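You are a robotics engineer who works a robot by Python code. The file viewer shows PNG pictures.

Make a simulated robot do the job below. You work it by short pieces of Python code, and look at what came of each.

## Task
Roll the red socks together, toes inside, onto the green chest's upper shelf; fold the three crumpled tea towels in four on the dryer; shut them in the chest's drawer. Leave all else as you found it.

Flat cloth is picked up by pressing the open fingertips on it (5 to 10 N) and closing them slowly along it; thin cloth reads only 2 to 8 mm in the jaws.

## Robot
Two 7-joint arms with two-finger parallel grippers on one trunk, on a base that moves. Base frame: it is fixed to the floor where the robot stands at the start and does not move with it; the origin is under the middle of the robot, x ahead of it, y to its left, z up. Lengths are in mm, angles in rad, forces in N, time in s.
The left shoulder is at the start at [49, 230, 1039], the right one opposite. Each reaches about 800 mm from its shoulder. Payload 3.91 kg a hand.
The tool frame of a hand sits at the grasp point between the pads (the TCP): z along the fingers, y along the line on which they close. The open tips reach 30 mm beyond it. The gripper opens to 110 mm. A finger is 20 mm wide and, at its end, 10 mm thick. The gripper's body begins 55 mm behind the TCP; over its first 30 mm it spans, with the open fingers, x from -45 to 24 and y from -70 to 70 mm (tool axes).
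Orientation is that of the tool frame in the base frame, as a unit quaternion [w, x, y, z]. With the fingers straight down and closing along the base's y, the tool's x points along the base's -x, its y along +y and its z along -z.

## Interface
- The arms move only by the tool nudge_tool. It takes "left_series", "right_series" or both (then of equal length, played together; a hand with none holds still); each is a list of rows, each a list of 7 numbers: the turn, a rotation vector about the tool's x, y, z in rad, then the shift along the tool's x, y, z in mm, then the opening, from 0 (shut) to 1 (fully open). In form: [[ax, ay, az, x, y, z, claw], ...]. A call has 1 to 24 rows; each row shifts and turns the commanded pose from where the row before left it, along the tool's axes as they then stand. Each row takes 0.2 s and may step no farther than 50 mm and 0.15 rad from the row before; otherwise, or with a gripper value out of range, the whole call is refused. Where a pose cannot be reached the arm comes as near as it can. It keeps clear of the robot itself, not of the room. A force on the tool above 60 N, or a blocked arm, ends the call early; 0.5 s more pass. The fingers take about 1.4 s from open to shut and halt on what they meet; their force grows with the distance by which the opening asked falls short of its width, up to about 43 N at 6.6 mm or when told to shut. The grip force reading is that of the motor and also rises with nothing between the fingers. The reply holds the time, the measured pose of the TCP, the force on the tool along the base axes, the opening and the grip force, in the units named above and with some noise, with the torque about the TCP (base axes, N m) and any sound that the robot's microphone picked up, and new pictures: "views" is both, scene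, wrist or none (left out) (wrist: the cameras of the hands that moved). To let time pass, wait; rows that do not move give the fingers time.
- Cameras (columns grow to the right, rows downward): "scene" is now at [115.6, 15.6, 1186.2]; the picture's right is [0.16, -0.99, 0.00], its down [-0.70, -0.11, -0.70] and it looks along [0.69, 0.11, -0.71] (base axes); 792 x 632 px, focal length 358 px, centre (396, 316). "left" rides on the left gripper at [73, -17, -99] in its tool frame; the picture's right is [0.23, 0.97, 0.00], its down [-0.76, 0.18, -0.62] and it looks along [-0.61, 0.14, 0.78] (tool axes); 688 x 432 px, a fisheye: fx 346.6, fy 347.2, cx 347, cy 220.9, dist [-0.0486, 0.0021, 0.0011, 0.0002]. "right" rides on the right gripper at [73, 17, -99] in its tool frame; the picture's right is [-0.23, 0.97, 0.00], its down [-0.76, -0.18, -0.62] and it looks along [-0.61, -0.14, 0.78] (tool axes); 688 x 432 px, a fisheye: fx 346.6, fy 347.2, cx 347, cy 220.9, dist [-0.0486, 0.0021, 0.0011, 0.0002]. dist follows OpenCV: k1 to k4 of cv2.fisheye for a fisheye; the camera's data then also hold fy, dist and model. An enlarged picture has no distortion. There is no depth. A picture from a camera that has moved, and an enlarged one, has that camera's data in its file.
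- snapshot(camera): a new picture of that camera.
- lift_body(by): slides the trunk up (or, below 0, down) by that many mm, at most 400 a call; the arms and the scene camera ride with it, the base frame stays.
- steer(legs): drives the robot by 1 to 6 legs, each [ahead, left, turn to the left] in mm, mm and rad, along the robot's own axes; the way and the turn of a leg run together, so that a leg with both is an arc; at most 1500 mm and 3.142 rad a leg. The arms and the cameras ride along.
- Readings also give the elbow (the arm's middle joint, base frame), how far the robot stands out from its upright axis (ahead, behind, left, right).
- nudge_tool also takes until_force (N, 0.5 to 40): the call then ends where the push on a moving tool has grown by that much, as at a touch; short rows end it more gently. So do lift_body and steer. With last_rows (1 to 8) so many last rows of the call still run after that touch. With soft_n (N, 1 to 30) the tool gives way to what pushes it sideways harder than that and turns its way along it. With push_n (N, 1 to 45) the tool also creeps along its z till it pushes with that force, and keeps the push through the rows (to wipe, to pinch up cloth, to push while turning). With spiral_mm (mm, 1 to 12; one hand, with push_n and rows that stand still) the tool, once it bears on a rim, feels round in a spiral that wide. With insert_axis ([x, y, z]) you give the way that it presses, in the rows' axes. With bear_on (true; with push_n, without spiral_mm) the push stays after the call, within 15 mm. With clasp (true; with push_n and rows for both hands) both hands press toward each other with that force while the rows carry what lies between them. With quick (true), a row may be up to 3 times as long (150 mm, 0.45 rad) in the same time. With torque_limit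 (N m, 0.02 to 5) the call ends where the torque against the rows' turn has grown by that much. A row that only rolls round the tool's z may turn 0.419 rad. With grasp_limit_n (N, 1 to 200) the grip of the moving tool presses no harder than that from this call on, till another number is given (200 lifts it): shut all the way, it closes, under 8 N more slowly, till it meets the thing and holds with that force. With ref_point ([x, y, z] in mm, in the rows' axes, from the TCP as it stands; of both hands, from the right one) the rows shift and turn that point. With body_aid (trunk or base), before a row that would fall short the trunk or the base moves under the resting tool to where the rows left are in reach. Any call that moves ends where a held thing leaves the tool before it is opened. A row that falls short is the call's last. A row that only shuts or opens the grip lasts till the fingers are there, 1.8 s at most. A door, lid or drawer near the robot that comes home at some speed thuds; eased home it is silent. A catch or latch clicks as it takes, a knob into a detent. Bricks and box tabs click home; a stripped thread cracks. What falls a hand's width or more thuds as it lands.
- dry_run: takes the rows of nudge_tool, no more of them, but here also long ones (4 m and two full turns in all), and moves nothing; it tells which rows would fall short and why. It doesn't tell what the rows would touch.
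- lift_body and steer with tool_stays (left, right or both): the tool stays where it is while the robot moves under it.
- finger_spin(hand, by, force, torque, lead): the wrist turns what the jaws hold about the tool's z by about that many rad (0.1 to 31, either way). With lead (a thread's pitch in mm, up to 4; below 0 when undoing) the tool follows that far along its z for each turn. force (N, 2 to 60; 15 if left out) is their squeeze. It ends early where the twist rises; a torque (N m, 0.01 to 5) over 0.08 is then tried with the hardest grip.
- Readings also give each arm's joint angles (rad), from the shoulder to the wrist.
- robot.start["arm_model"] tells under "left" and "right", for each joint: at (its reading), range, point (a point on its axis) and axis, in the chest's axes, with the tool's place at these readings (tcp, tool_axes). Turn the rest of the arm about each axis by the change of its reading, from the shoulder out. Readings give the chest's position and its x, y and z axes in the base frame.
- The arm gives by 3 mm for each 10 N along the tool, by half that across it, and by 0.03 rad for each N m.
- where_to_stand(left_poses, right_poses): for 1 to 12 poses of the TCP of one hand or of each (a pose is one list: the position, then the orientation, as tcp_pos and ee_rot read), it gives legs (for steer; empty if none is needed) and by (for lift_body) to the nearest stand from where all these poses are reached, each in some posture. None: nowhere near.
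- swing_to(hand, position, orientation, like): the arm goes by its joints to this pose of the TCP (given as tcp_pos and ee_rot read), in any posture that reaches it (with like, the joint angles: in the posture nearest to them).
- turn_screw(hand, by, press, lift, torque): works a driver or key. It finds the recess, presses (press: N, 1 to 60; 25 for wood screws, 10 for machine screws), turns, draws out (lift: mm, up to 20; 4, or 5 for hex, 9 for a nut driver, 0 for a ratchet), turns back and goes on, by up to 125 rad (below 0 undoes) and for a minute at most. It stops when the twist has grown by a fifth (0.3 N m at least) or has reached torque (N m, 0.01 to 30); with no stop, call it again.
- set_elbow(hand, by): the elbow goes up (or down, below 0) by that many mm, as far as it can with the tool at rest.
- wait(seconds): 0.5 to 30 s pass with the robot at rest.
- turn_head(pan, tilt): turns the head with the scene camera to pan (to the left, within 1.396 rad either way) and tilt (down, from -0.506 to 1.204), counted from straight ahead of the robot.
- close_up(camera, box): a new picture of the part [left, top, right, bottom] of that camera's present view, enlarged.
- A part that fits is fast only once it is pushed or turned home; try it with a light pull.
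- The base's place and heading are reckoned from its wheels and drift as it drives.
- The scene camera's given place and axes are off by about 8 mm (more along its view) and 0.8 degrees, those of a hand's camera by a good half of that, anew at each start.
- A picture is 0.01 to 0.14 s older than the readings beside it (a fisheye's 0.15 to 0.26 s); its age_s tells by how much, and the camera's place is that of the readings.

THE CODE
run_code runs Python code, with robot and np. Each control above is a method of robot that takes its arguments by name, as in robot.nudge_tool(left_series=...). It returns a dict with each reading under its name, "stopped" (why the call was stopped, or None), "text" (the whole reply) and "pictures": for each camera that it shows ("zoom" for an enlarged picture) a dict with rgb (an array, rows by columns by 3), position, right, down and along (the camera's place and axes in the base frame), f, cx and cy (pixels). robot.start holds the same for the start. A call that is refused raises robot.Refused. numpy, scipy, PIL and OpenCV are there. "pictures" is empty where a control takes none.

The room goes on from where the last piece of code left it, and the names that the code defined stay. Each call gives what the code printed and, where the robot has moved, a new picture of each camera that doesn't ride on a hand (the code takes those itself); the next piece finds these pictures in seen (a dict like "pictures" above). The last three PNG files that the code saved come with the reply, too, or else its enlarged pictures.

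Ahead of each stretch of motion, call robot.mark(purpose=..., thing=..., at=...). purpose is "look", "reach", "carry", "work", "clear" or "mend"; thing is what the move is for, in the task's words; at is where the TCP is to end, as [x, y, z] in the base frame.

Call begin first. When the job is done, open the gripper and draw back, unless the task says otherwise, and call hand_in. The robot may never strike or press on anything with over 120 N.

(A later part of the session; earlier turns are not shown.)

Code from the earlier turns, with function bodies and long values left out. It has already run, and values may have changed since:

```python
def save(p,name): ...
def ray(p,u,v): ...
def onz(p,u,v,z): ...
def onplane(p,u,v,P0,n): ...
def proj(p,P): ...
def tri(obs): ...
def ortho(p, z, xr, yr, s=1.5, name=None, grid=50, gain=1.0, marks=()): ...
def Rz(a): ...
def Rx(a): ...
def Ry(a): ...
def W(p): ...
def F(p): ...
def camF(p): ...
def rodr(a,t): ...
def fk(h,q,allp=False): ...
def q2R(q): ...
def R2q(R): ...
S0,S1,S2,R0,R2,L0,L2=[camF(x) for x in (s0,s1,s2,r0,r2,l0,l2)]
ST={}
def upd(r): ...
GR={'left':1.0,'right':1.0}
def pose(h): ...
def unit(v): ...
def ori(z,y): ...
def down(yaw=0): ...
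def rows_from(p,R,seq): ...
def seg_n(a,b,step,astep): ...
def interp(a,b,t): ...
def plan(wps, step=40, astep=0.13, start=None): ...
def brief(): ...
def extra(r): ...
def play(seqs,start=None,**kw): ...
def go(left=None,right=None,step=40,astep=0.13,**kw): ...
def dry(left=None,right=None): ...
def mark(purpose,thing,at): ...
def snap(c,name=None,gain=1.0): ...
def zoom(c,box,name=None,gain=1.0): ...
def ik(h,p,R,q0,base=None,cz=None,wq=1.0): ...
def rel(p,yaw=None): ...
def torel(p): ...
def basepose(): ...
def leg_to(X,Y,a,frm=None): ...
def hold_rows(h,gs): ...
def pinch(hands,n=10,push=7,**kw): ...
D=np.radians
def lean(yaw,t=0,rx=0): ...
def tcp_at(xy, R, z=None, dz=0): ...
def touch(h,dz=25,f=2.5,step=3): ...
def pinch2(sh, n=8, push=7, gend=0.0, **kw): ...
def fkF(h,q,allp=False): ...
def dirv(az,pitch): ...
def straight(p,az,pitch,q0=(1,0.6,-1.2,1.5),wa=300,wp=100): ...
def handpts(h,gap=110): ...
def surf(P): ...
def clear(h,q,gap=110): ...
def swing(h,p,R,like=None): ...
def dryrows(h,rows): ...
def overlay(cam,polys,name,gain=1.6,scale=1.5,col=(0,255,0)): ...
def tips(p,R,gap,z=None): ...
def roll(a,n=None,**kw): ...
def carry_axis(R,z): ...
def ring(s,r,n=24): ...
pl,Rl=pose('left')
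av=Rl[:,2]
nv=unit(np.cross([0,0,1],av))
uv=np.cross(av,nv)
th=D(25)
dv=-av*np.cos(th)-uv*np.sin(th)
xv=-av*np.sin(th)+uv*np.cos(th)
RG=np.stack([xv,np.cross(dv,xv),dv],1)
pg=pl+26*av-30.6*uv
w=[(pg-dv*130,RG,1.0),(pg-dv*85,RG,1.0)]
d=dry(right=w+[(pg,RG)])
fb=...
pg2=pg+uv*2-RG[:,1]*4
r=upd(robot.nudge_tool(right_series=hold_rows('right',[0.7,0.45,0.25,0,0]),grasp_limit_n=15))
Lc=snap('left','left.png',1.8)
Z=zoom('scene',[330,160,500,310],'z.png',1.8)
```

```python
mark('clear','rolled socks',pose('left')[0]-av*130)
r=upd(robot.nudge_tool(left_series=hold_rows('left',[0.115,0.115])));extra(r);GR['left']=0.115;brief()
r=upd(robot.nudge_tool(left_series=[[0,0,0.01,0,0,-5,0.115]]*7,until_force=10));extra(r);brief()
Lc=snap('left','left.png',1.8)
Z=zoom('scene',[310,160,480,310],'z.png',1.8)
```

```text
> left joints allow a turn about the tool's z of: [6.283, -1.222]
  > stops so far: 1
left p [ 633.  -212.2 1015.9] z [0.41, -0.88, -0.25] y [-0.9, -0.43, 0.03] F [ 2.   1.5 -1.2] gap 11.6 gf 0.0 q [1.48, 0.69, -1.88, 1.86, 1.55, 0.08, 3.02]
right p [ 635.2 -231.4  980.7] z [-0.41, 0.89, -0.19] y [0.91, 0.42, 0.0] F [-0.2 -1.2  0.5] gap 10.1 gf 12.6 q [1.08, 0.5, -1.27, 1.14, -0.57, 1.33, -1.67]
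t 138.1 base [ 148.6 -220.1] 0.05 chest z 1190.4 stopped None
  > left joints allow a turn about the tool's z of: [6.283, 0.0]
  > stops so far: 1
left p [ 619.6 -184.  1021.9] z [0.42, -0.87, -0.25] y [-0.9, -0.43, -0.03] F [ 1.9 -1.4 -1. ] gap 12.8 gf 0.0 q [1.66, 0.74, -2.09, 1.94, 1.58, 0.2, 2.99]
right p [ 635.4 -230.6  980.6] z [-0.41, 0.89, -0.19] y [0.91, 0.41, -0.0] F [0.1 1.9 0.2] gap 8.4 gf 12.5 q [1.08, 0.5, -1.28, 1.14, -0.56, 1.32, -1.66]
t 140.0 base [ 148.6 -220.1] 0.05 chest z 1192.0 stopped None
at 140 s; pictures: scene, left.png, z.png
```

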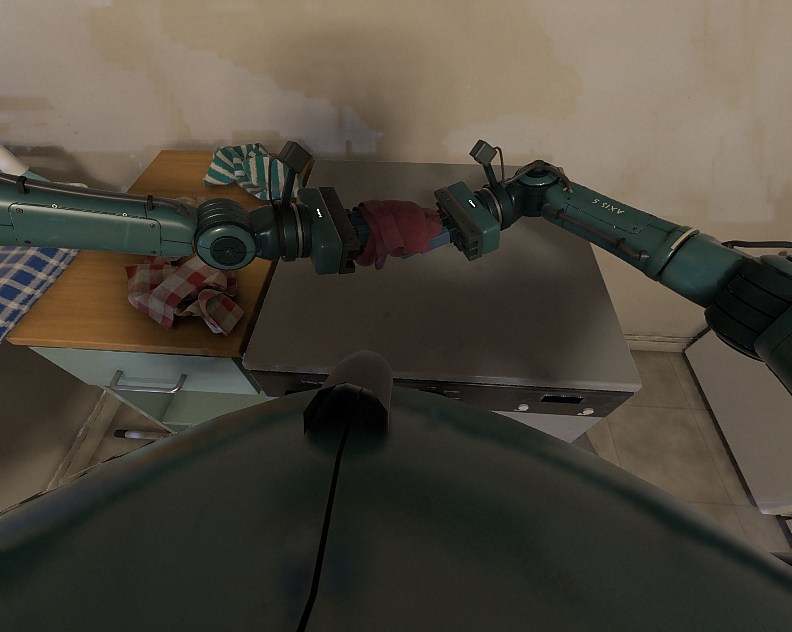

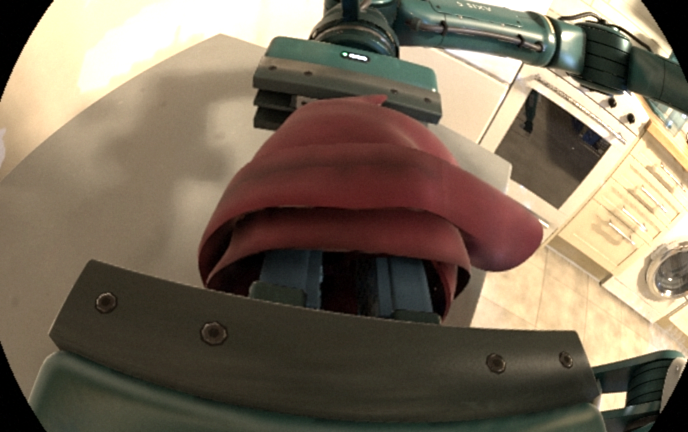

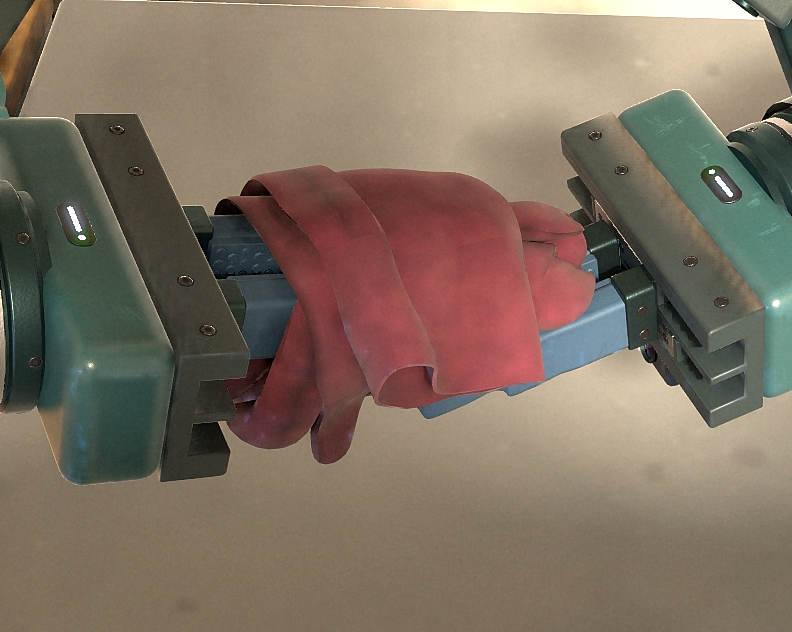

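```python
r=upd(robot.nudge_tool(left_series=[[0,0,0.012,0,0,-6,0.115]]*15,until_force=10));extra(r);brief()
Lc=snap('left','left.png',1.8);Rc=snap('right','right.png',1.8)
Z=zoom('scene',[310,160,480,310],'z.png',1.8)
```

```text
> left hand out of reach, approached as far as the arm can: row 2 (row 2: joint 7 at its end (1 is at the shoulder); short by 4.0 mm and 0.017 rad)
  > left joints allow a turn about the tool's z of: [6.283, 0.0]
  > stops so far: 1
left p [ 616.9 -175.8 1023.6] z [0.42, -0.87, -0.24] y [-0.9, -0.43, -0.05] F [ 1.4 -0.  -0.5] gap 13.0 gf 0.1 q [1.67, 0.77, -2.1, 1.96, 1.53, 0.21, 3.02]
right p [ 635.4 -231.1  980.5] z [-0.41, 0.89, -0.19] y [0.91, 0.42, 0.0] F [ 0.8  0.5 -0.5] gap 8.4 gf 12.1 q [1.08, 0.5, -1.28, 1.13, -0.57, 1.32, -1.67]
t 141.1 base [ 148.6 -220.1] 0.05 chest z 1192.0 stopped None
at 141 s; pictures: scene, left.png, right.png, z.png
```

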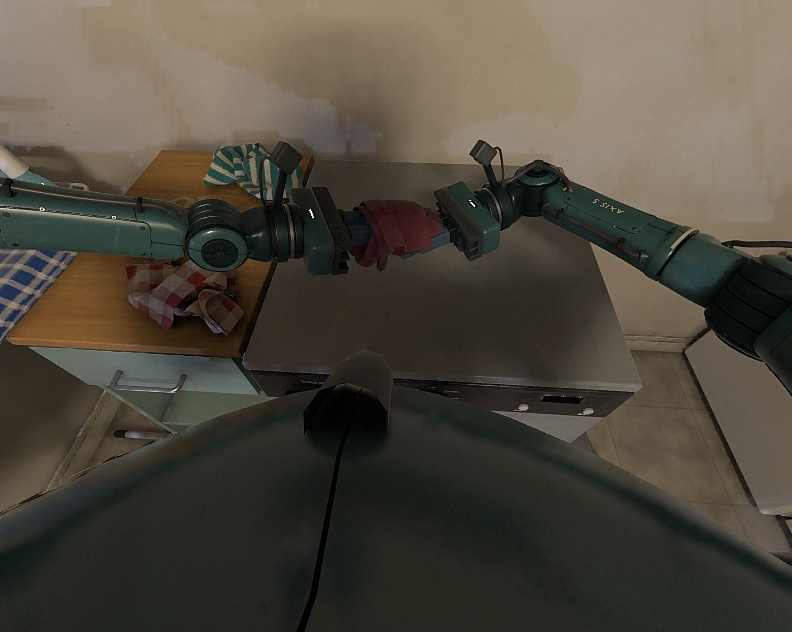

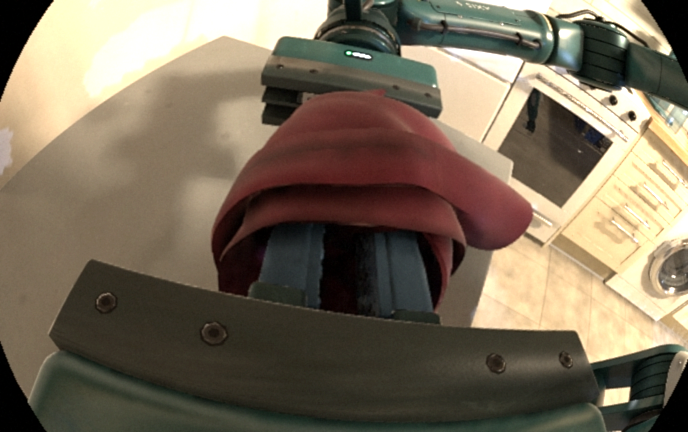

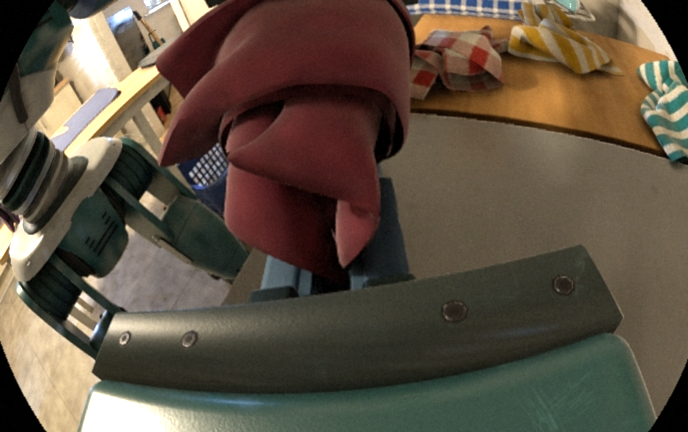

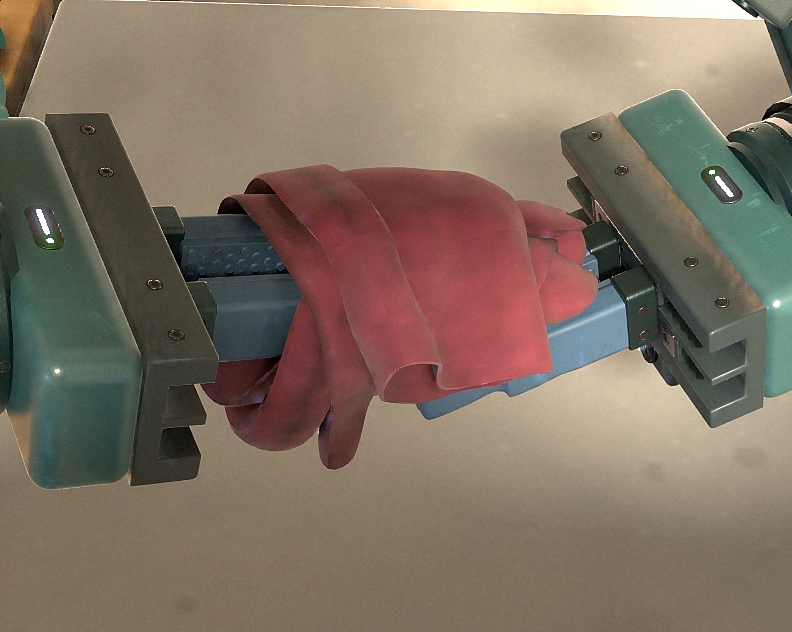

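```python
pr,Rr=pose('right');pl,Rl=pose('left')
t=pr+Rl[:,2]*85
mark('carry','rolled socks',t)
go(right=[(t,Rr,0)],step=6);brief()
Lc=snap('left','left.png',1.8);Rc=snap('right','right.png',1.8)
Z=zoom('scene',[350,160,520,310],'z.png',1.8)
```

```text
> right joints allow a turn about the tool's z of: [5.236, -1.222]
  > stops so far: 1
left p [ 616.9 -175.6 1023.7] z [0.42, -0.87, -0.24] y [-0.9, -0.43, -0.05] F [ 1.2  0.7 -0.2] gap 13.0 gf 0.0 q [1.67, 0.77, -2.1, 1.96, 1.53, 0.21, 3.02]
right p [ 671.1 -305.3  959.2] z [-0.41, 0.89, -0.19] y [0.91, 0.42, 0.0] F [ 0.9 -0.3 -0.4] gap 8.4 gf 11.8 q [1.09, 0.48, -1.25, 0.82, -0.56, 1.59, -1.8]
t 144.6 base [ 148.6 -220.1] 0.05 chest z 1192.0 stopped None
at 145 s; pictures: scene, left.png, right.png, z.png
```

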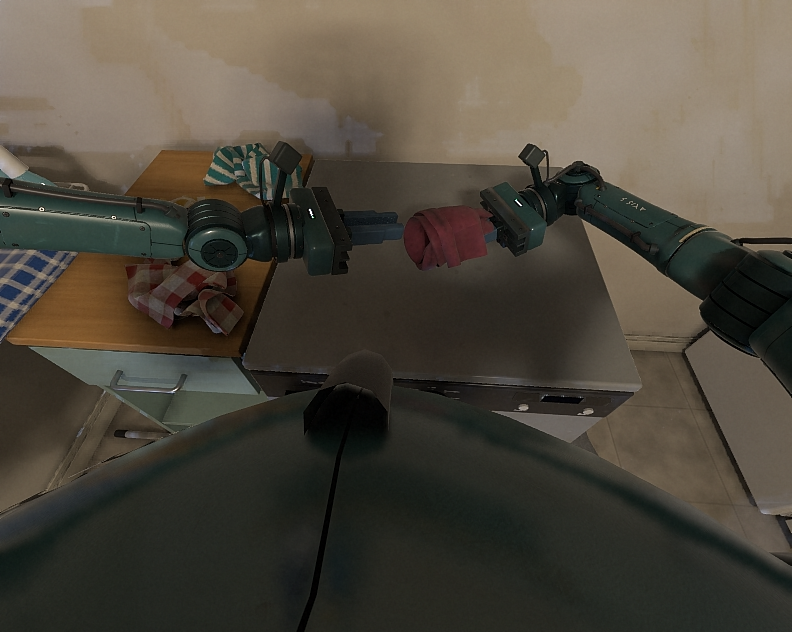

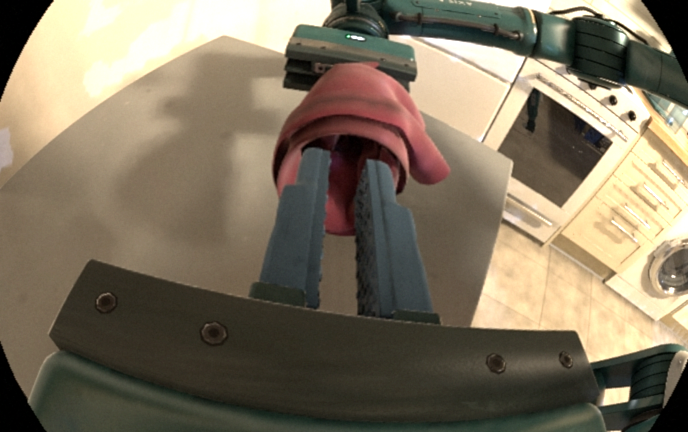

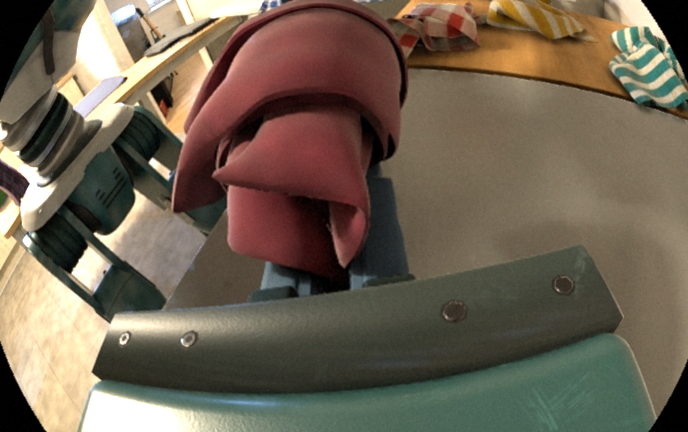

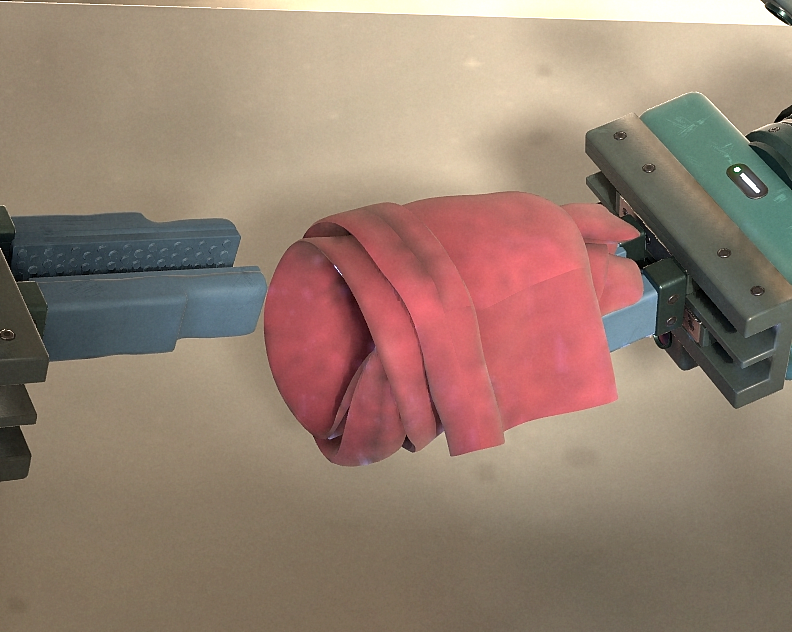

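```python
Zr=zoom('right',[0,100,260,400])
b=basepose();Rb=Rz(b[2])
polys=[]
for sy in(-130,130):
    for x in(0,100,200,300):
        polys.append(np.array([[x,sy,z] for z in np.linspace(0,900,10)]+[[x,sy,z] for z in np.linspace(900,0,10)])@Rb.T+[b[0],b[1],0])
overlay(Zr,polys[:4]+[np.array([0,-130,z])@Rb.T+[b[0],b[1],0] for z in range(0,1000,100)],'right.png',1.5,1.2)
Z=zoom('scene',[20,330,290,520],'z.png',2.0)
```

```text
at 146 s; pictures: right.png, z.png
```

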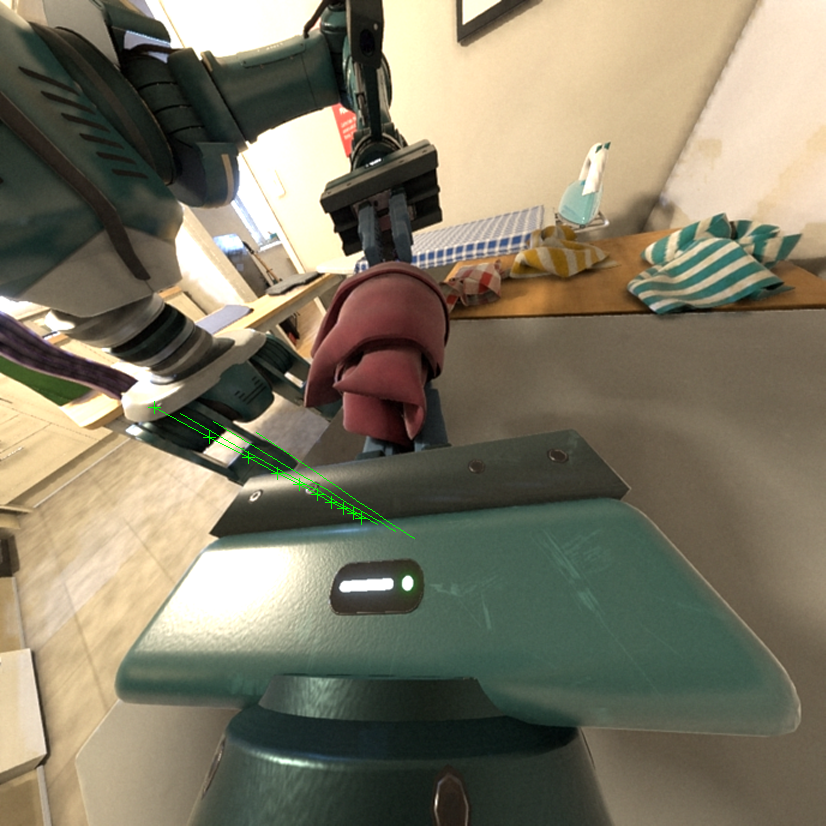

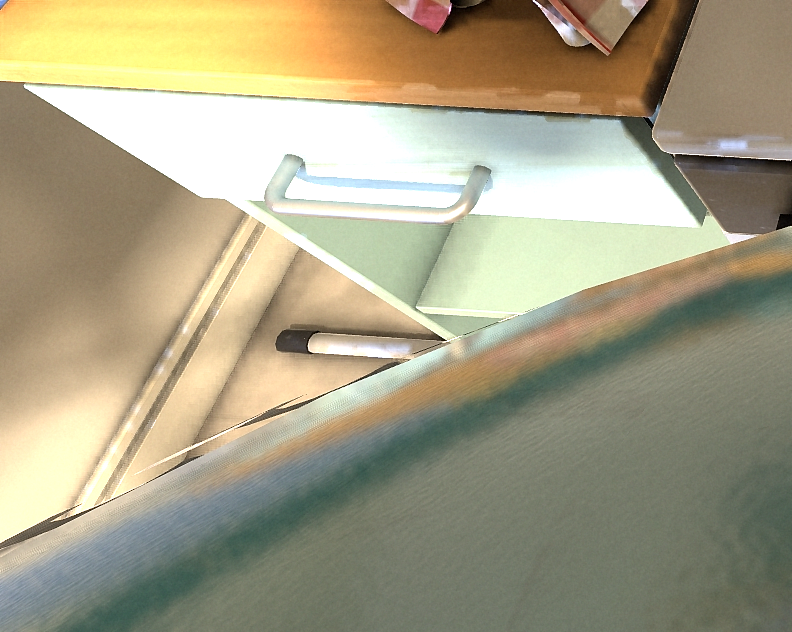

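```python
print('shelf FL',tri([(Z,417,306),(S0,335,380)]))
print('handle',tri([(Z,272,203),(S0,355,310),(L0,192,82)]),tri([(Z,460,212),(S0,415,330),(L0,106,51)]))
print('drawer BL',tri([(Z,202,196),(S0,316,311),(L0,291,122)]),'BR',tri([(Z,702,225),(S0,483,367),(R0,404,146)]))
q0=np.array(ST['left_joint angles'])
pT=rel([400,260,1200]);RTl=lean(120,20)
qn,e,ea=ik('left',pT,RTl,np.array([2.1,0.9,-1.8,1.9,-1.3,1.5,0]));print(qn.round(2),e,ea)
for t in np.linspace(0,1,9):
    q=q0+(qn-q0)*t;p,R,pts=fkF('left',q,True);P=p+handpts('left',13)@R.T
    print(round(t,2),p,R[:,2].round(2).tolist(),pts[3],np.round(clear('left',q,13)),round(np.linalg.norm(P-[660,-280,985],axis=1).min()))
```

```text
shelf FL (array([542.7, 416.3, 393.6]), [2.075565999371444, 2.075565999371456])
handle (array([488.6, 290.6, 748.8]), [1.5960073298628776, 2.516050014341572, 1.184728412273899]) (array([486.5, 175.1, 752.5]), [2.760788671548854, 4.437990887684616, 2.2834734419750258])
drawer BL (array([521.1, 406.2, 672. ]), [1.9690618184271973, 2.8389603186503694, 1.4155210000766902]) BR (array([516.9,  58.6, 677. ]), [3.406176518859495, 1.5626009671810432, 4.013293443022054])
[ 2.2  1.2 -1.7  1.9 -1.1  1.6 -0.3] 0.0015156678429641497 1.0831362574458704e-05
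0.0 [ 620.2 -176.5 1023.2] [0.42, -0.87, -0.25] [ 411.5  225.3 1204.7] [138. 168.] 87
0.12 [ 625.6 -173.  1105.7] [0.38, -0.92, -0.01] [ 399.3  236.  1219.1] [171. 166.] 131
0.25 [ 602.2 -167.1 1173.3] [0.22, -0.97, 0.13] [ 385.8  246.2 1231.9] [234. 183.] 200
0.38 [ 562.8 -156.6 1214.1] [-0.01, -0.99, 0.14] [ 371.   255.8 1243.1] [266. 223.] 238
0.5 [ 524.  -138.8 1225.9] [-0.2, -0.98, -0.02] [ 355.3  264.8 1252.4] [267. 264.] 285
0.62 [ 499.9 -110.3 1215.8] [-0.29, -0.92, -0.28] [ 338.7  273.1 1259.7] [297. 302.] 304
0.75 [ 497.4  -68.2 1198.4] [-0.24, -0.78, -0.57] [ 321.6  280.9 1265.1] [285. 342.] 311
0.88 [ 513.1  -11.  1189.3] [-0.06, -0.57, -0.82] [ 304.2  287.9 1268.3] [291. 379.] 337
1.0 [ 535.1   59.5 1200. ] [0.17, -0.3, -0.94] [ 286.7  294.3 1269.5] [253. 414.] 389
at 146 s; pictures: none, as the robot has not moved
```

```python
pT=rel([400,250,1235])
qn,e,ea=ik('left',pT,RTl,qn)
mark('clear','rolled socks',pT)
swing('left',pT,RTl,qn);brief();print(F(ST['left_elbow']))
def orih(az,pitch):  # fingers along az/pitch, jaws closing level, camera on top
    return lean(az-180,90+pitch)
a=np.degrees(basepose()[2])
pc=rel([345,-70,1000])
w=[([600,-310,985],orih(75,-16),0),(pc,orih(a+20,-22),0)]
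d=dry(right=w)
```

```text
> stops so far: 1
left p [ 535.6   49.8 1235.4] z [0.17, -0.3, -0.94] y [-0.87, -0.5, -0.0] F [ 0.3 -0.4  0.3] gap 13.0 gf 0.0 q [2.24, 1.1, -1.66, 1.84, -1.02, 1.64, -0.26]
right p [ 671.1 -305.3  959.4] z [-0.41, 0.89, -0.19] y [0.91, 0.42, 0.0] F [ 1.1 -0.4 -0.4] gap 8.4 gf 12.3 q [1.1, 0.49, -1.25, 0.83, -0.56, 1.59, -1.8]
t 149.9 base [ 148.6 -220.1] 0.05 chest z 1190.1 stopped None
[ 294.   281.7 1288. ]
right hand would fall short: row 2 (row 2: joint 4 at its end (1 is at the shoulder); short by 33.0 mm and 0.262 rad; the last pose is in reach with the trunk moved by 50.0 mm; with body_aid the robot looks for a place from which the rows are in reach)
at 150 s; pictures: scene
```

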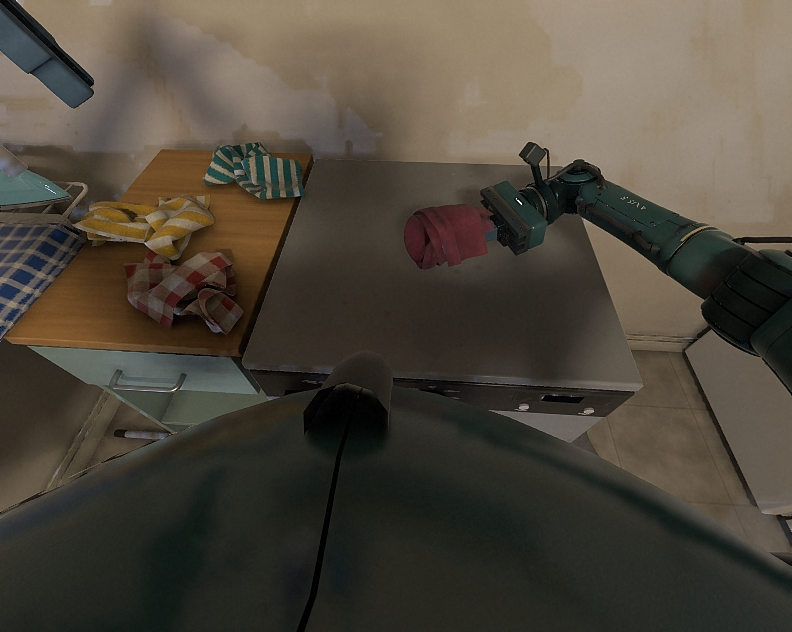

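```python
pc=rel([385,-95,965])
w=[([610,-310,970],orih(72,-16),0),(pc,orih(a+25,-22),0)]
d=dry(right=w)
if d['text'].startswith('every'):
    mark('carry','rolled socks',[630,215,440])
    go(right=w,step=22,astep=0.1)
    l=leg_to(45,95,0.3);print(l)
    r=upd(robot.steer(legs=[l]));extra(r);brief();print(F(ST['right_elbow']),F(ST['left_elbow']))
    Sc=snap('scene');Lc=snap('left','left.png',1.4);Rc=snap('right','right.png',1.5)
```

```text
every row is in reach
  > right joints allow a turn about the tool's z of: [6.283, -2.094]
  > stops so far: 1
[-47.261011368100746, 329.2050915287869, 0.24999999999999997]
  > stops so far: 1
left p [ 352.6  444.7 1235.3] z [0.24, -0.25, -0.94] y [-0.71, -0.7, 0.0] F [ 0.3 -0.   0.2] gap 13.0 gf 0.0 q [2.24, 1.1, -1.66, 1.84, -1.02, 1.64, -0.26]
right p [442.3 111.3 965. ] z [0.68, 0.63, -0.37] y [0.68, -0.74, 0.0] F [0.3 0.1 0.7] gap 7.8 gf 12.5 q [1.32, 0.86, -2.06, 2.46, -0.33, -1.23, -1.41]
t 157.3 base [42.8 84.3] 0.314 chest z 1190.5 stopped None
[ 428.3 -269.1 1128. ] [  59.4  608.  1288. ]
at 157 s; pictures: scene, left.png, right.png
```

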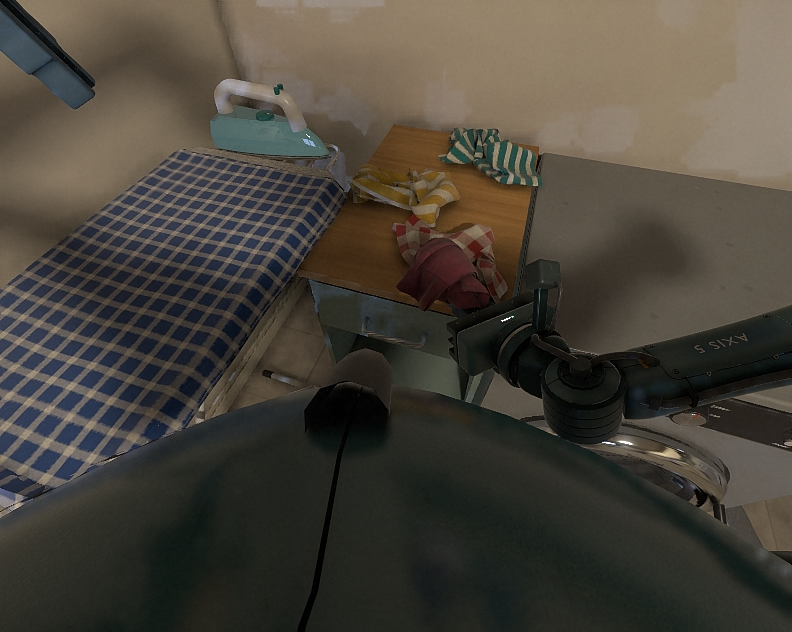

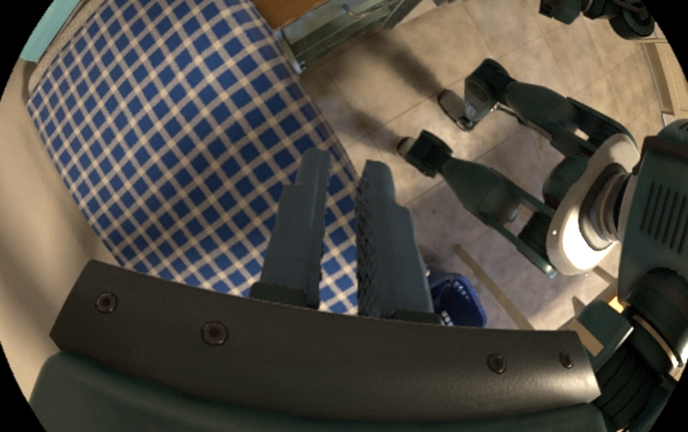

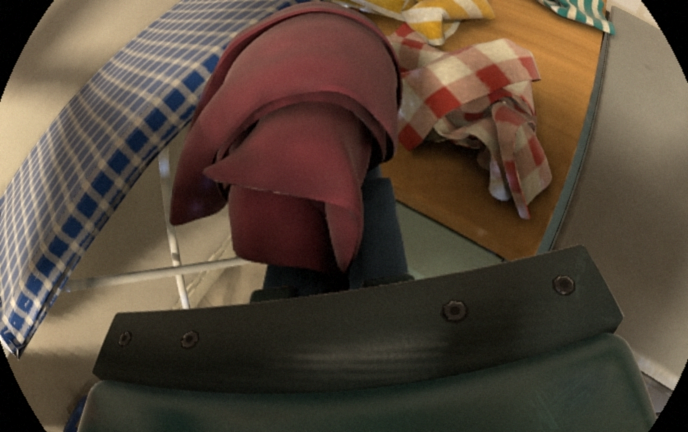

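```python
def simpath(h,wps,cz=None,q=None,step=40,start=None):
    seq=plan({h:wps},step,start=start)[h];q=np.array(ST[h+'_joint angles']) if q is None else q;out=[]
    b=basepose();Rb=Rz(b[2]);cz=ST['chest position'][2] if cz is None else cz
    for p,R,g in seq:
        q,e,ea=ik(h,p,R,q,cz=cz,wq=3);pts=fk(h,q,True)[2]@Rb.T+[b[0],b[1],cz]
        out.append((p,q,e,ea,pts[3],pts[5]))
    return out
w=[([395,125,900],orih(40,-24),0),([385,140,720],orih(32,-26),0)]
for o in simpath('right',w)[::2]: print(o[0],o[1].round(2).tolist(),round(o[2],1),round(o[3],2),o[4],o[5])
d=dry(right=w)
if d['text'].startswith('every'):
    go(right=w,step=25,astep=0.1);brief();print(F(ST['right_elbow']))
    Lc=snap('left','left.png',1.4);Rc=snap('right','right.png',1.8)
```

```text
[426.5 115.8 943.3] [1.25, 0.8, -2.08, 2.43, -0.39, -1.3, -1.39] 0.0 0.0 [ 429.2 -254.  1107.8] [ 295.5   -0.6 1016.6]
[395. 125. 900.] [1.09, 0.68, -2.11, 2.36, -0.49, -1.43, -1.36] 0.0 0.0 [ 426.5 -222.5 1064.8] [262.   13.4 977.3]
[391. 131. 828.] [0.95, 0.57, -2.14, 2.13, -0.58, -1.44, -1.25] 0.0 0.0 [ 411.9 -199.4 1024.3] [252.9  27.7 907.8]
[387. 137. 756.] [0.82, 0.46, -2.14, 1.86, -0.62, -1.41, -1.13] 0.0 0.0 [ 390.3 -174.4  987.1] [244.3  42.2 838.2]
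every row is in reach
  > right joints allow a turn about the tool's z of: [4.363, -2.269]
  > stops so far: 1
left p [ 352.2  445.1 1235.3] z [0.24, -0.25, -0.94] y [-0.71, -0.7, 0.0] F [ 0.2 -0.   0.1] gap 13.0 gf 0.1 q [2.24, 1.1, -1.66, 1.84, -1.02, 1.63, -0.26]
right p [384.9 139.9 719.8] z [0.76, 0.48, -0.44] y [0.53, -0.85, -0.0] F [-0.1 -0.   0.8] gap 7.8 gf 11.7 q [0.74, 0.4, -2.13, 1.71, -0.64, -1.38, -1.07]
t 160.4 base [42.8 84.5] 0.314 chest z 1190.9 stopped None
[ 376.1 -163.2  969.1]
at 161 s; pictures: scene, left.png, right.png
```

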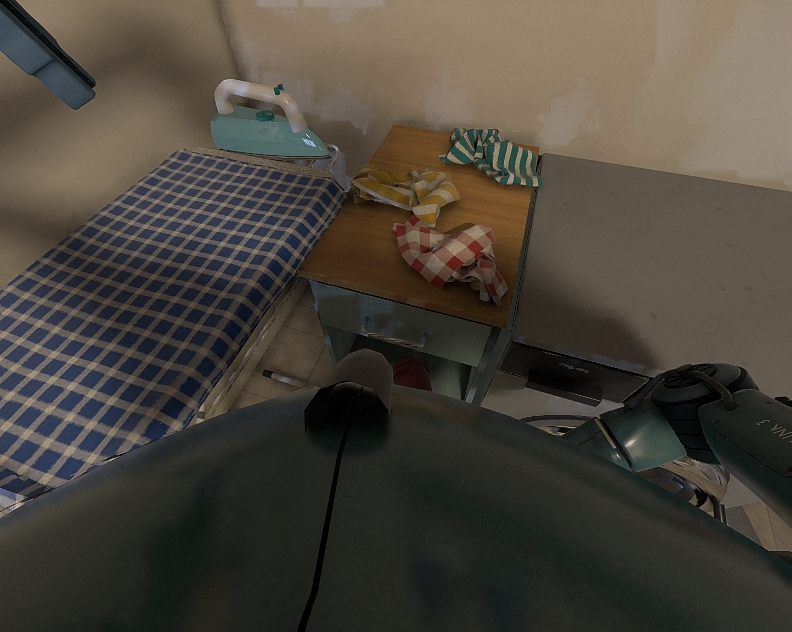

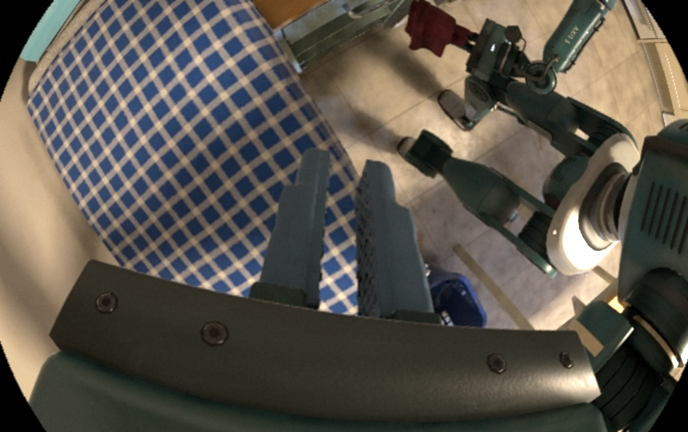

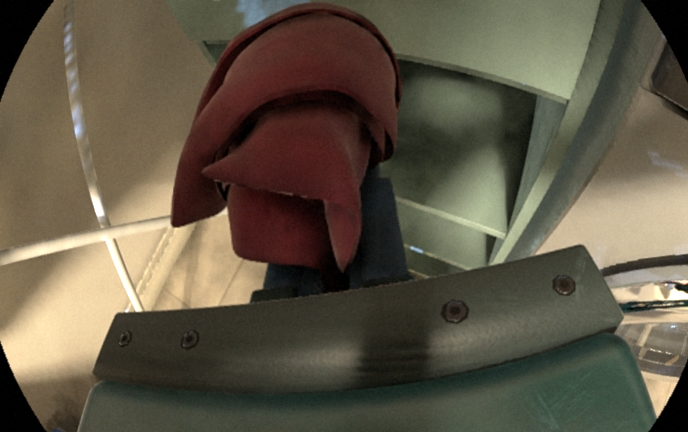

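```python
print('board',tri([(Sc,180,152),(Lc,28,96)]),tri([(Sc,341,184),(S0,350,168)]))
print('tray',tri([(S0,533,383),(R0,312,104),(R2,326,60)]),tri([(S0,622,413),(R0,150,112),(R2,233,62)]))
print('shelf FR',tri([(Rc,505,236),(S0,465,431)]))
w=[([470,170,485],orih(28,-27),0),([550,195,465],orih(25,-28),0),([630,215,440],orih(22,-28),0)]
st={'right':(np.array([385,140,495.]),orih(32,-26),0)}
for q in (np.array(ST['right_joint angles']),):
  for o in simpath('right',w,cz=966,start=st,q=q): print(o[0],o[1].round(2).tolist(),round(o[2],1),round(o[3],2),o[4],o[5])
```

```text
board (array([798.6, 884.6, 838.4]), [7.301726734803038, 7.301726734802943]) (array([735.1, 426.5, 879.8]), [1.6414315612134973, 1.64143156121361])
tray (array([461.8, -24.2, 745.3]), [8.063551324461155, 3.9247348070413413, 4.250264213601377]) (array([ 461.5, -144.2,  752.6]), [11.180002292227165, 5.848358980251764, 5.4495084660905935])
shelf FR (array([537. ,  57.7, 408.4]), [3.154483674326552, 3.1544836743267735])
[413.3 150.  491.7] [0.77, 0.39, -2.09, 1.65, -0.59, -1.33, -1.06] 0.0 0.0 [ 381.1 -154.9  748.6] [266.9  63.1 576. ]
[441.7 160.  488.3] [0.8, 0.37, -2.06, 1.58, -0.54, -1.27, -1.06] 0.0 0.0 [ 386.2 -146.4  752.6] [293.6  76.8 573.6]
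[470. 170. 485.] [0.82, 0.34, -2.03, 1.5, -0.5, -1.2, -1.05] 0.0 0.0 [ 390.3 -136.3  755.9] [320.5  90.5 571.3]
[496.7 178.3 478.3] [0.84, 0.31, -2.01, 1.4, -0.47, -1.13, -1.04] 0.0 0.0 [ 392.2 -125.3  757.4] [346.3 101.7 565.6]
[523.3 186.7 471.7] [0.85, 0.27, -1.99, 1.29, -0.44, -1.06, -1.03] 0.0 0.0 [ 392.8 -112.3  758. ] [372.1 112.9 559.9]
[550. 195. 465.] [0.85, 0.22, -1.97, 1.16, -0.41, -0.98, -1.01] 0.0 0.0 [391.8 -97.  757.9] [397.9 124.1 554.2]
[576.7 201.7 456.7] [0.85, 0.16, -1.96, 1.0, -0.4, -0.89, -0.98] 0.0 0.0 [387.4 -78.8 755.8] [423.4 133.4 545.9]
[603.3 208.3 448.3] [0.84, 0.08, -1.95, 0.8, -0.41, -0.78, -0.94] 0.0 0.0 [378.8 -55.4 752.5] [448.9 142.8 537.6]
[630. 215. 440.] [0.81, -0.04, -1.95, 0.5, -0.45, -0.63, -0.86] 0.1 0.0 [359.9 -20.  747.6] [474.4 152.1 529.3]
at 161 s; pictures: none, as the robot has not moved
```

```python
r=upd(robot.set_elbow(hand='right',by=-40));extra(r);print(F(ST['right_elbow']))
r=upd(robot.lift_body(by=-120));extra(r)
go(right=[([470,175,590],orih(28,-27),0)],step=25);print(F(ST['right_elbow']))
r=upd(robot.lift_body(by=-105));extra(r);brief();print(F(ST['right_elbow']),ST['stands out'])
Lc=snap('left','left.png',1.4);Rc=snap('right','right.png',2.2)
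```

```text
> stops so far: 1
[ 306.2 -215.   932.2]
  > right hand out of reach, approached as far as the arm can: row 1 (row 1: the arm would meet the robot's body; short by 74.0 mm and 0.0 rad)
  > stops so far: 1
  > right joints allow a turn about the tool's z of: [3.142, -2.443]
  > stops so far: 1
[ 306.9 -133.2  871. ]
  > stops so far: 1
left p [ 352.2  445.1 1084.9] z [0.24, -0.25, -0.94] y [-0.71, -0.7, 0.0] F [0.6 0.1 0.3] gap 13.0 gf 0.1 q [2.24, 1.1, -1.66, 1.84, -1.02, 1.64, -0.26]
right p [470.6 174.1 485.5] z [0.79, 0.42, -0.45] y [0.47, -0.88, 0.0] F [0.  0.2 0.6] gap 7.5 gf 11.9 q [0.46, 0.25, -1.63, 1.11, -0.86, -0.92, -1.09]
t 167.0 base [42.8 84.5] 0.314 chest z 1040.1 stopped None
[ 309.2 -133.5  767.2] [470.0, 300.0, 560.0, 350.0]
at 167 s; pictures: scene, left.png, right.png
```

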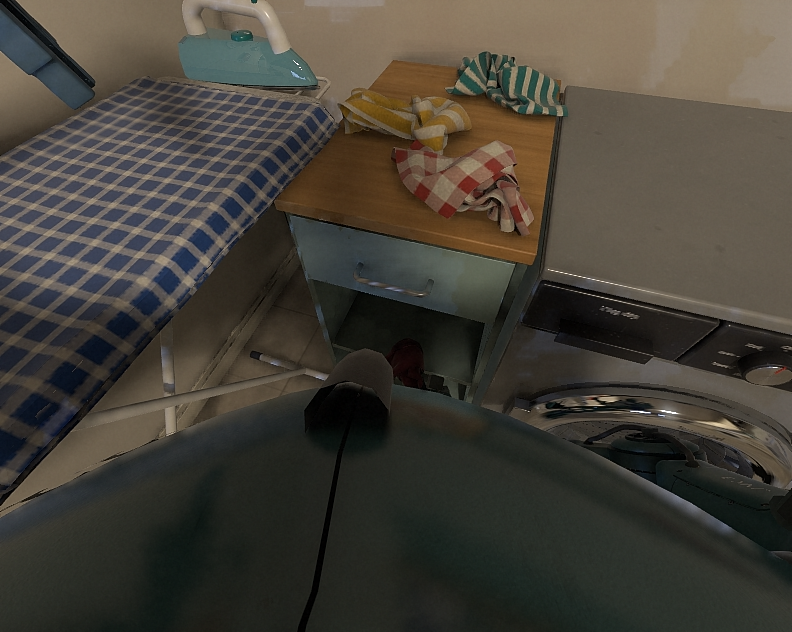

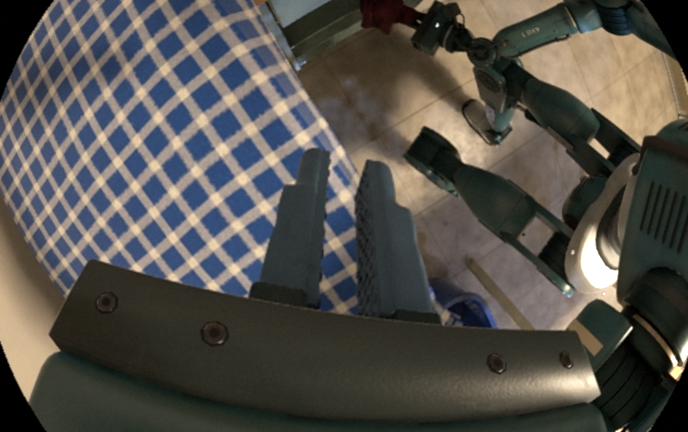

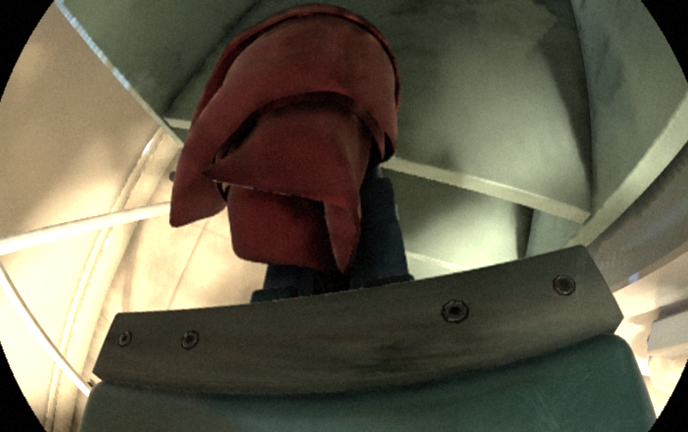

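```python
print('shelf FR',tri([(Rc,590,213),(S0,465,431)]),onplane(Rc,590,213,[541,0,0],[1,0,0]),onplane(Rc,385,156,[541,0,0],[1,0,0]),onplane(Rc,168,119,[541,0,0],[1,0,0]))
r=upd(robot.lift_body(by=-80,tool_stays='right'));extra(r);brief();print(F(ST['right_elbow']),F(ST['left_elbow']),ST['stands out'])
w=[([550,195,475],orih(25,-28),0),([622,215,455],orih(22,-28),0),([628,217,425],orih(22,-28),0)]
for o in simpath('right',w): print(o[0],o[1].round(2).tolist(),round(o[2],1),round(o[3],2),o[4],o[5])
d=dry(right=w)
```

```text
shelf FR (array([529.4,  59.6, 424.5]), [3.7010669308681914, 3.7010669308682416]) [541.   54.  412.5] [541.  193.  412.1] [541.  409.8 411.4]
  > stops so far: 1
left p [ 352.2  445.1 1005.3] z [0.24, -0.25, -0.94] y [-0.71, -0.7, 0.0] F [-0.1  0.2  0.2] gap 13.0 gf 0.0 q [2.24, 1.1, -1.66, 1.84, -1.02, 1.63, -0.26]
right p [470.4 174.1 485. ] z [0.79, 0.42, -0.45] y [0.47, -0.88, -0.0] F [-0.2  0.3  0.6] gap 7.5 gf 11.8 q [0.52, 0.4, -1.59, 1.51, -0.68, -1.05, -1.35]
t 169.8 base [42.8 84.5] 0.314 chest z 961.1 stopped None
[ 333.1 -172.6  707.1] [  59.6  608.2 1059. ] [470.0, 300.0, 560.0, 390.0]
[496.9 181.  481.7] [0.56, 0.38, -1.57, 1.43, -0.64, -0.99, -1.34] 0.0 0.0 [ 339.8 -161.1  709.7] [346.5 104.5 569. ]
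[523.5 188.  478.3] [0.59, 0.34, -1.55, 1.33, -0.61, -0.94, -1.34] 0.0 0.0 [ 346.4 -147.3  712.6] [372.2 114.3 566.6]
[550. 195. 475.] [0.62, 0.3, -1.53, 1.23, -0.58, -0.88, -1.33] 0.0 0.0 [ 352.4 -131.5  715.8] [397.9 124.1 564.3]
[586. 205. 465.] [0.66, 0.21, -1.51, 1.02, -0.58, -0.79, -1.28] 0.0 0.0 [ 356.1 -101.6  719. ] [432.1 138.1 554.3]
[622. 215. 455.] [0.71, 0.08, -1.5, 0.74, -0.61, -0.67, -1.19] 0.0 0.0 [356.  -61.1 725.2] [466.4 152.2 544.3]
[628. 217. 425.] [0.71, -0.11, -1.6, 0.33, -0.8, -0.53, -0.87] 0.3 0.0 [334.4  -6.3 728.2] [472.4 154.1 514.5]
every row is in reach
at 170 s; pictures: scene
```

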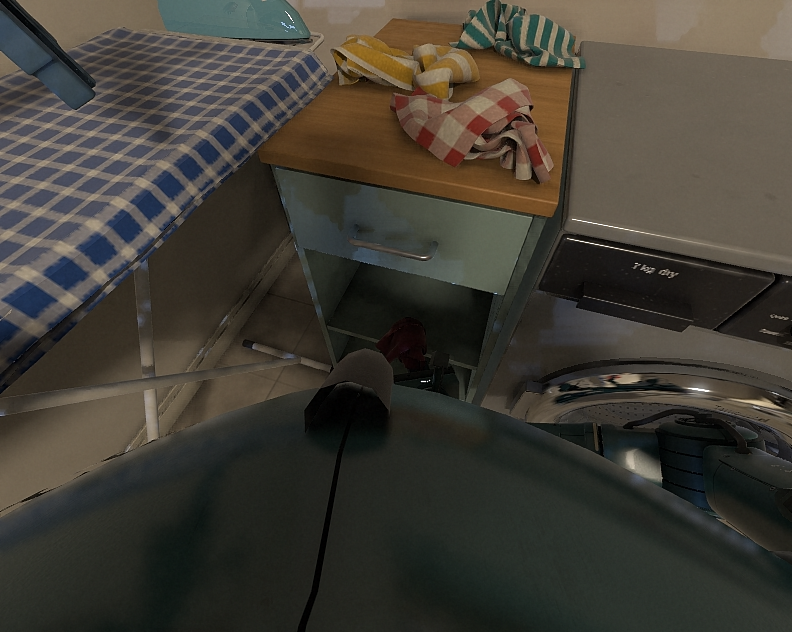

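```python
RS=orih(22,-25)
go(right=[([550,195,488],orih(25,-26),0),([622,217,480],RS,0),([624,218,462],RS,0)],step=22)
touch('right',40,f=2.0,step=3);brief()
Rc=snap('right','right.png',2.2)
Z=zoom('scene',[320,260,500,404],'z.png',3.0)
```

```text
> right joints allow a turn about the tool's z of: [4.538, -2.269]
  > stops so far: 1
  > right joints allow a turn about the tool's z of: [4.014, -2.443]
  > stops so far: 1
  > stopped in row 9 (right hand): the force on the tool changed by as much as was asked; the commanded pose now lies on the row's line, as far along as the tool got
STOPPED stopped in row 9 (right hand): the force on the tool changed by as much as was asked; the commanded pose now lies on the row's line, as far along as the tool got
touch right [622.8 217.9 439.7] [-0.2  0.1  1.5]
left p [ 352.2  445.1 1004.9] z [0.24, -0.25, -0.94] y [-0.71, -0.7, 0.0] F [0.2 0.1 0.5] gap 13.0 gf 0.1 q [2.24, 1.1, -1.66, 1.84, -1.02, 1.64, -0.26]
right p [622.8 217.9 439.7] z [0.84, 0.34, -0.43] y [0.38, -0.93, 0.01] F [-0.2  0.1  1.5] gap 7.5 gf 12.9 q [0.72, -0.02, -1.63, 0.53, -0.73, -0.65, -0.95]
t 175.1 base [42.8 84.5] 0.314 chest z 960.4 stopped stopped in row 9 (right hand): the force on the tool changed by as much as was asked; the commanded pose now lies on the row's line, as far along as the tool got
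at 175 s; pictures: scene, right.png, z.png
```

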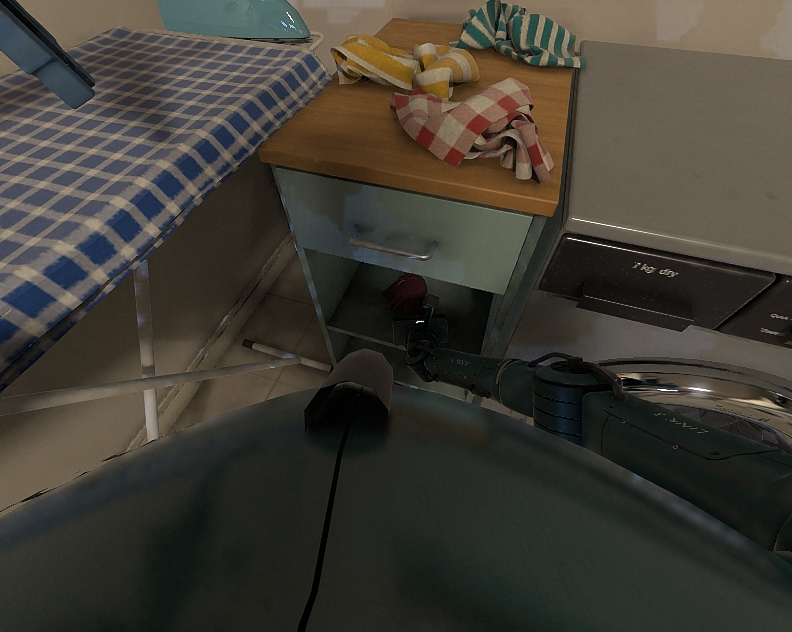

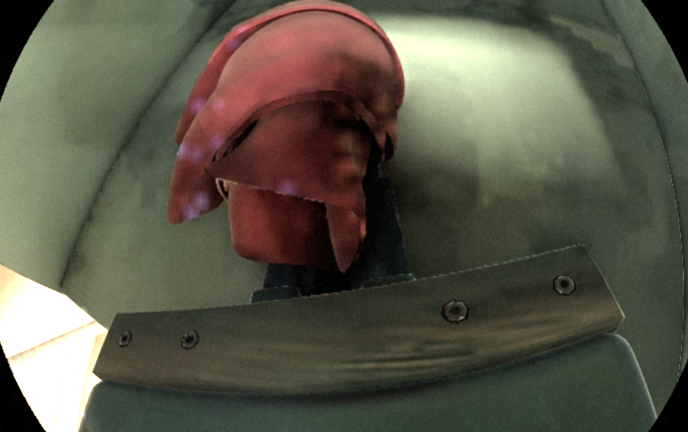

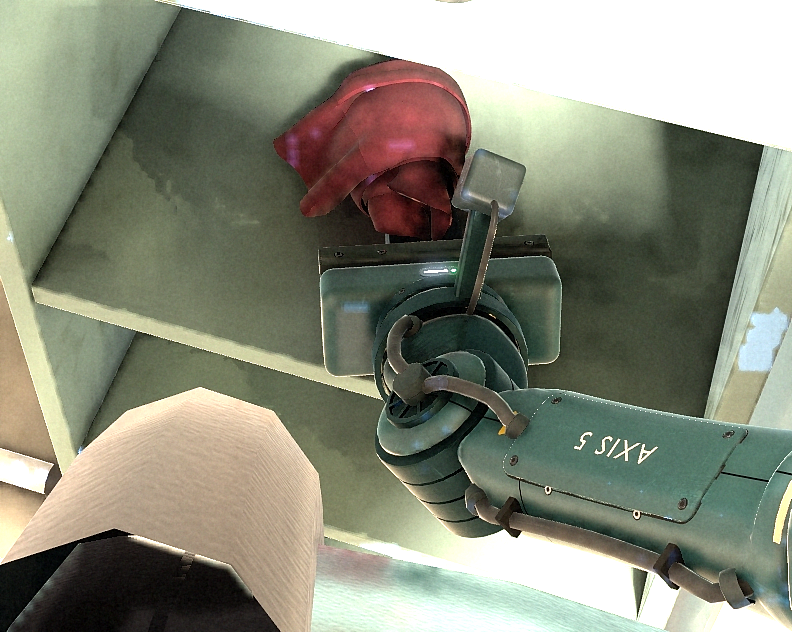

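```python
pr,Rr=pose('right');hd=unit([Rr[0,2],Rr[1,2],0])
mark('clear','rolled socks',pr-hd*150+[0,0,40])
go(right=[(pr+[0,0,1.5],Rr,0.15),(pr+[0,0,2],Rr,0.24),(pr+[0,0,2],Rr,0.32),(pr+[0,0,2],Rr,0.32)],grasp_limit_n=200)
go(right=[(pr-hd*45+[0,0,3],Rr,0.36),(pr-hd*85+[0,0,10],Rr,0.36)],step=7)
go(right=[(pr-hd*160+[0,0,45],Rr,0.36)],step=25);brief()
Rc=snap('right','right.png',2.0)
Z=zoom('scene',[330,250,480,370],'z.png',3.0)
Zr=zoom('right',[230,10,450,230],'z2.png',2.0)
```

```text
> right joints allow a turn about the tool's z of: [4.189, -2.443]
  > stops so far: 1
  > right joints allow a turn about the tool's z of: [2.094, -2.443]
  > stops so far: 1
  > right joints allow a turn about the tool's z of: [0.524, -2.269]
  > stops so far: 1
left p [ 352.3  445.2 1004.9] z [0.24, -0.25, -0.94] y [-0.71, -0.7, 0.0] F [0.1 0.2 0.3] gap 13.0 gf 0.1 q [2.24, 1.1, -1.66, 1.84, -1.02, 1.64, -0.26]
right p [474.3 158.  484.4] z [0.84, 0.34, -0.42] y [0.38, -0.93, 0.0] F [-0.1  0.2  0.9] gap 38.0 gf 0.3 q [0.55, 0.4, -1.66, 1.49, -0.69, -1.17, -1.24]
t 180.6 base [42.8 84.5] 0.314 chest z 960.6 stopped None
at 181 s; pictures: scene, right.png, z.png, z2.png
```

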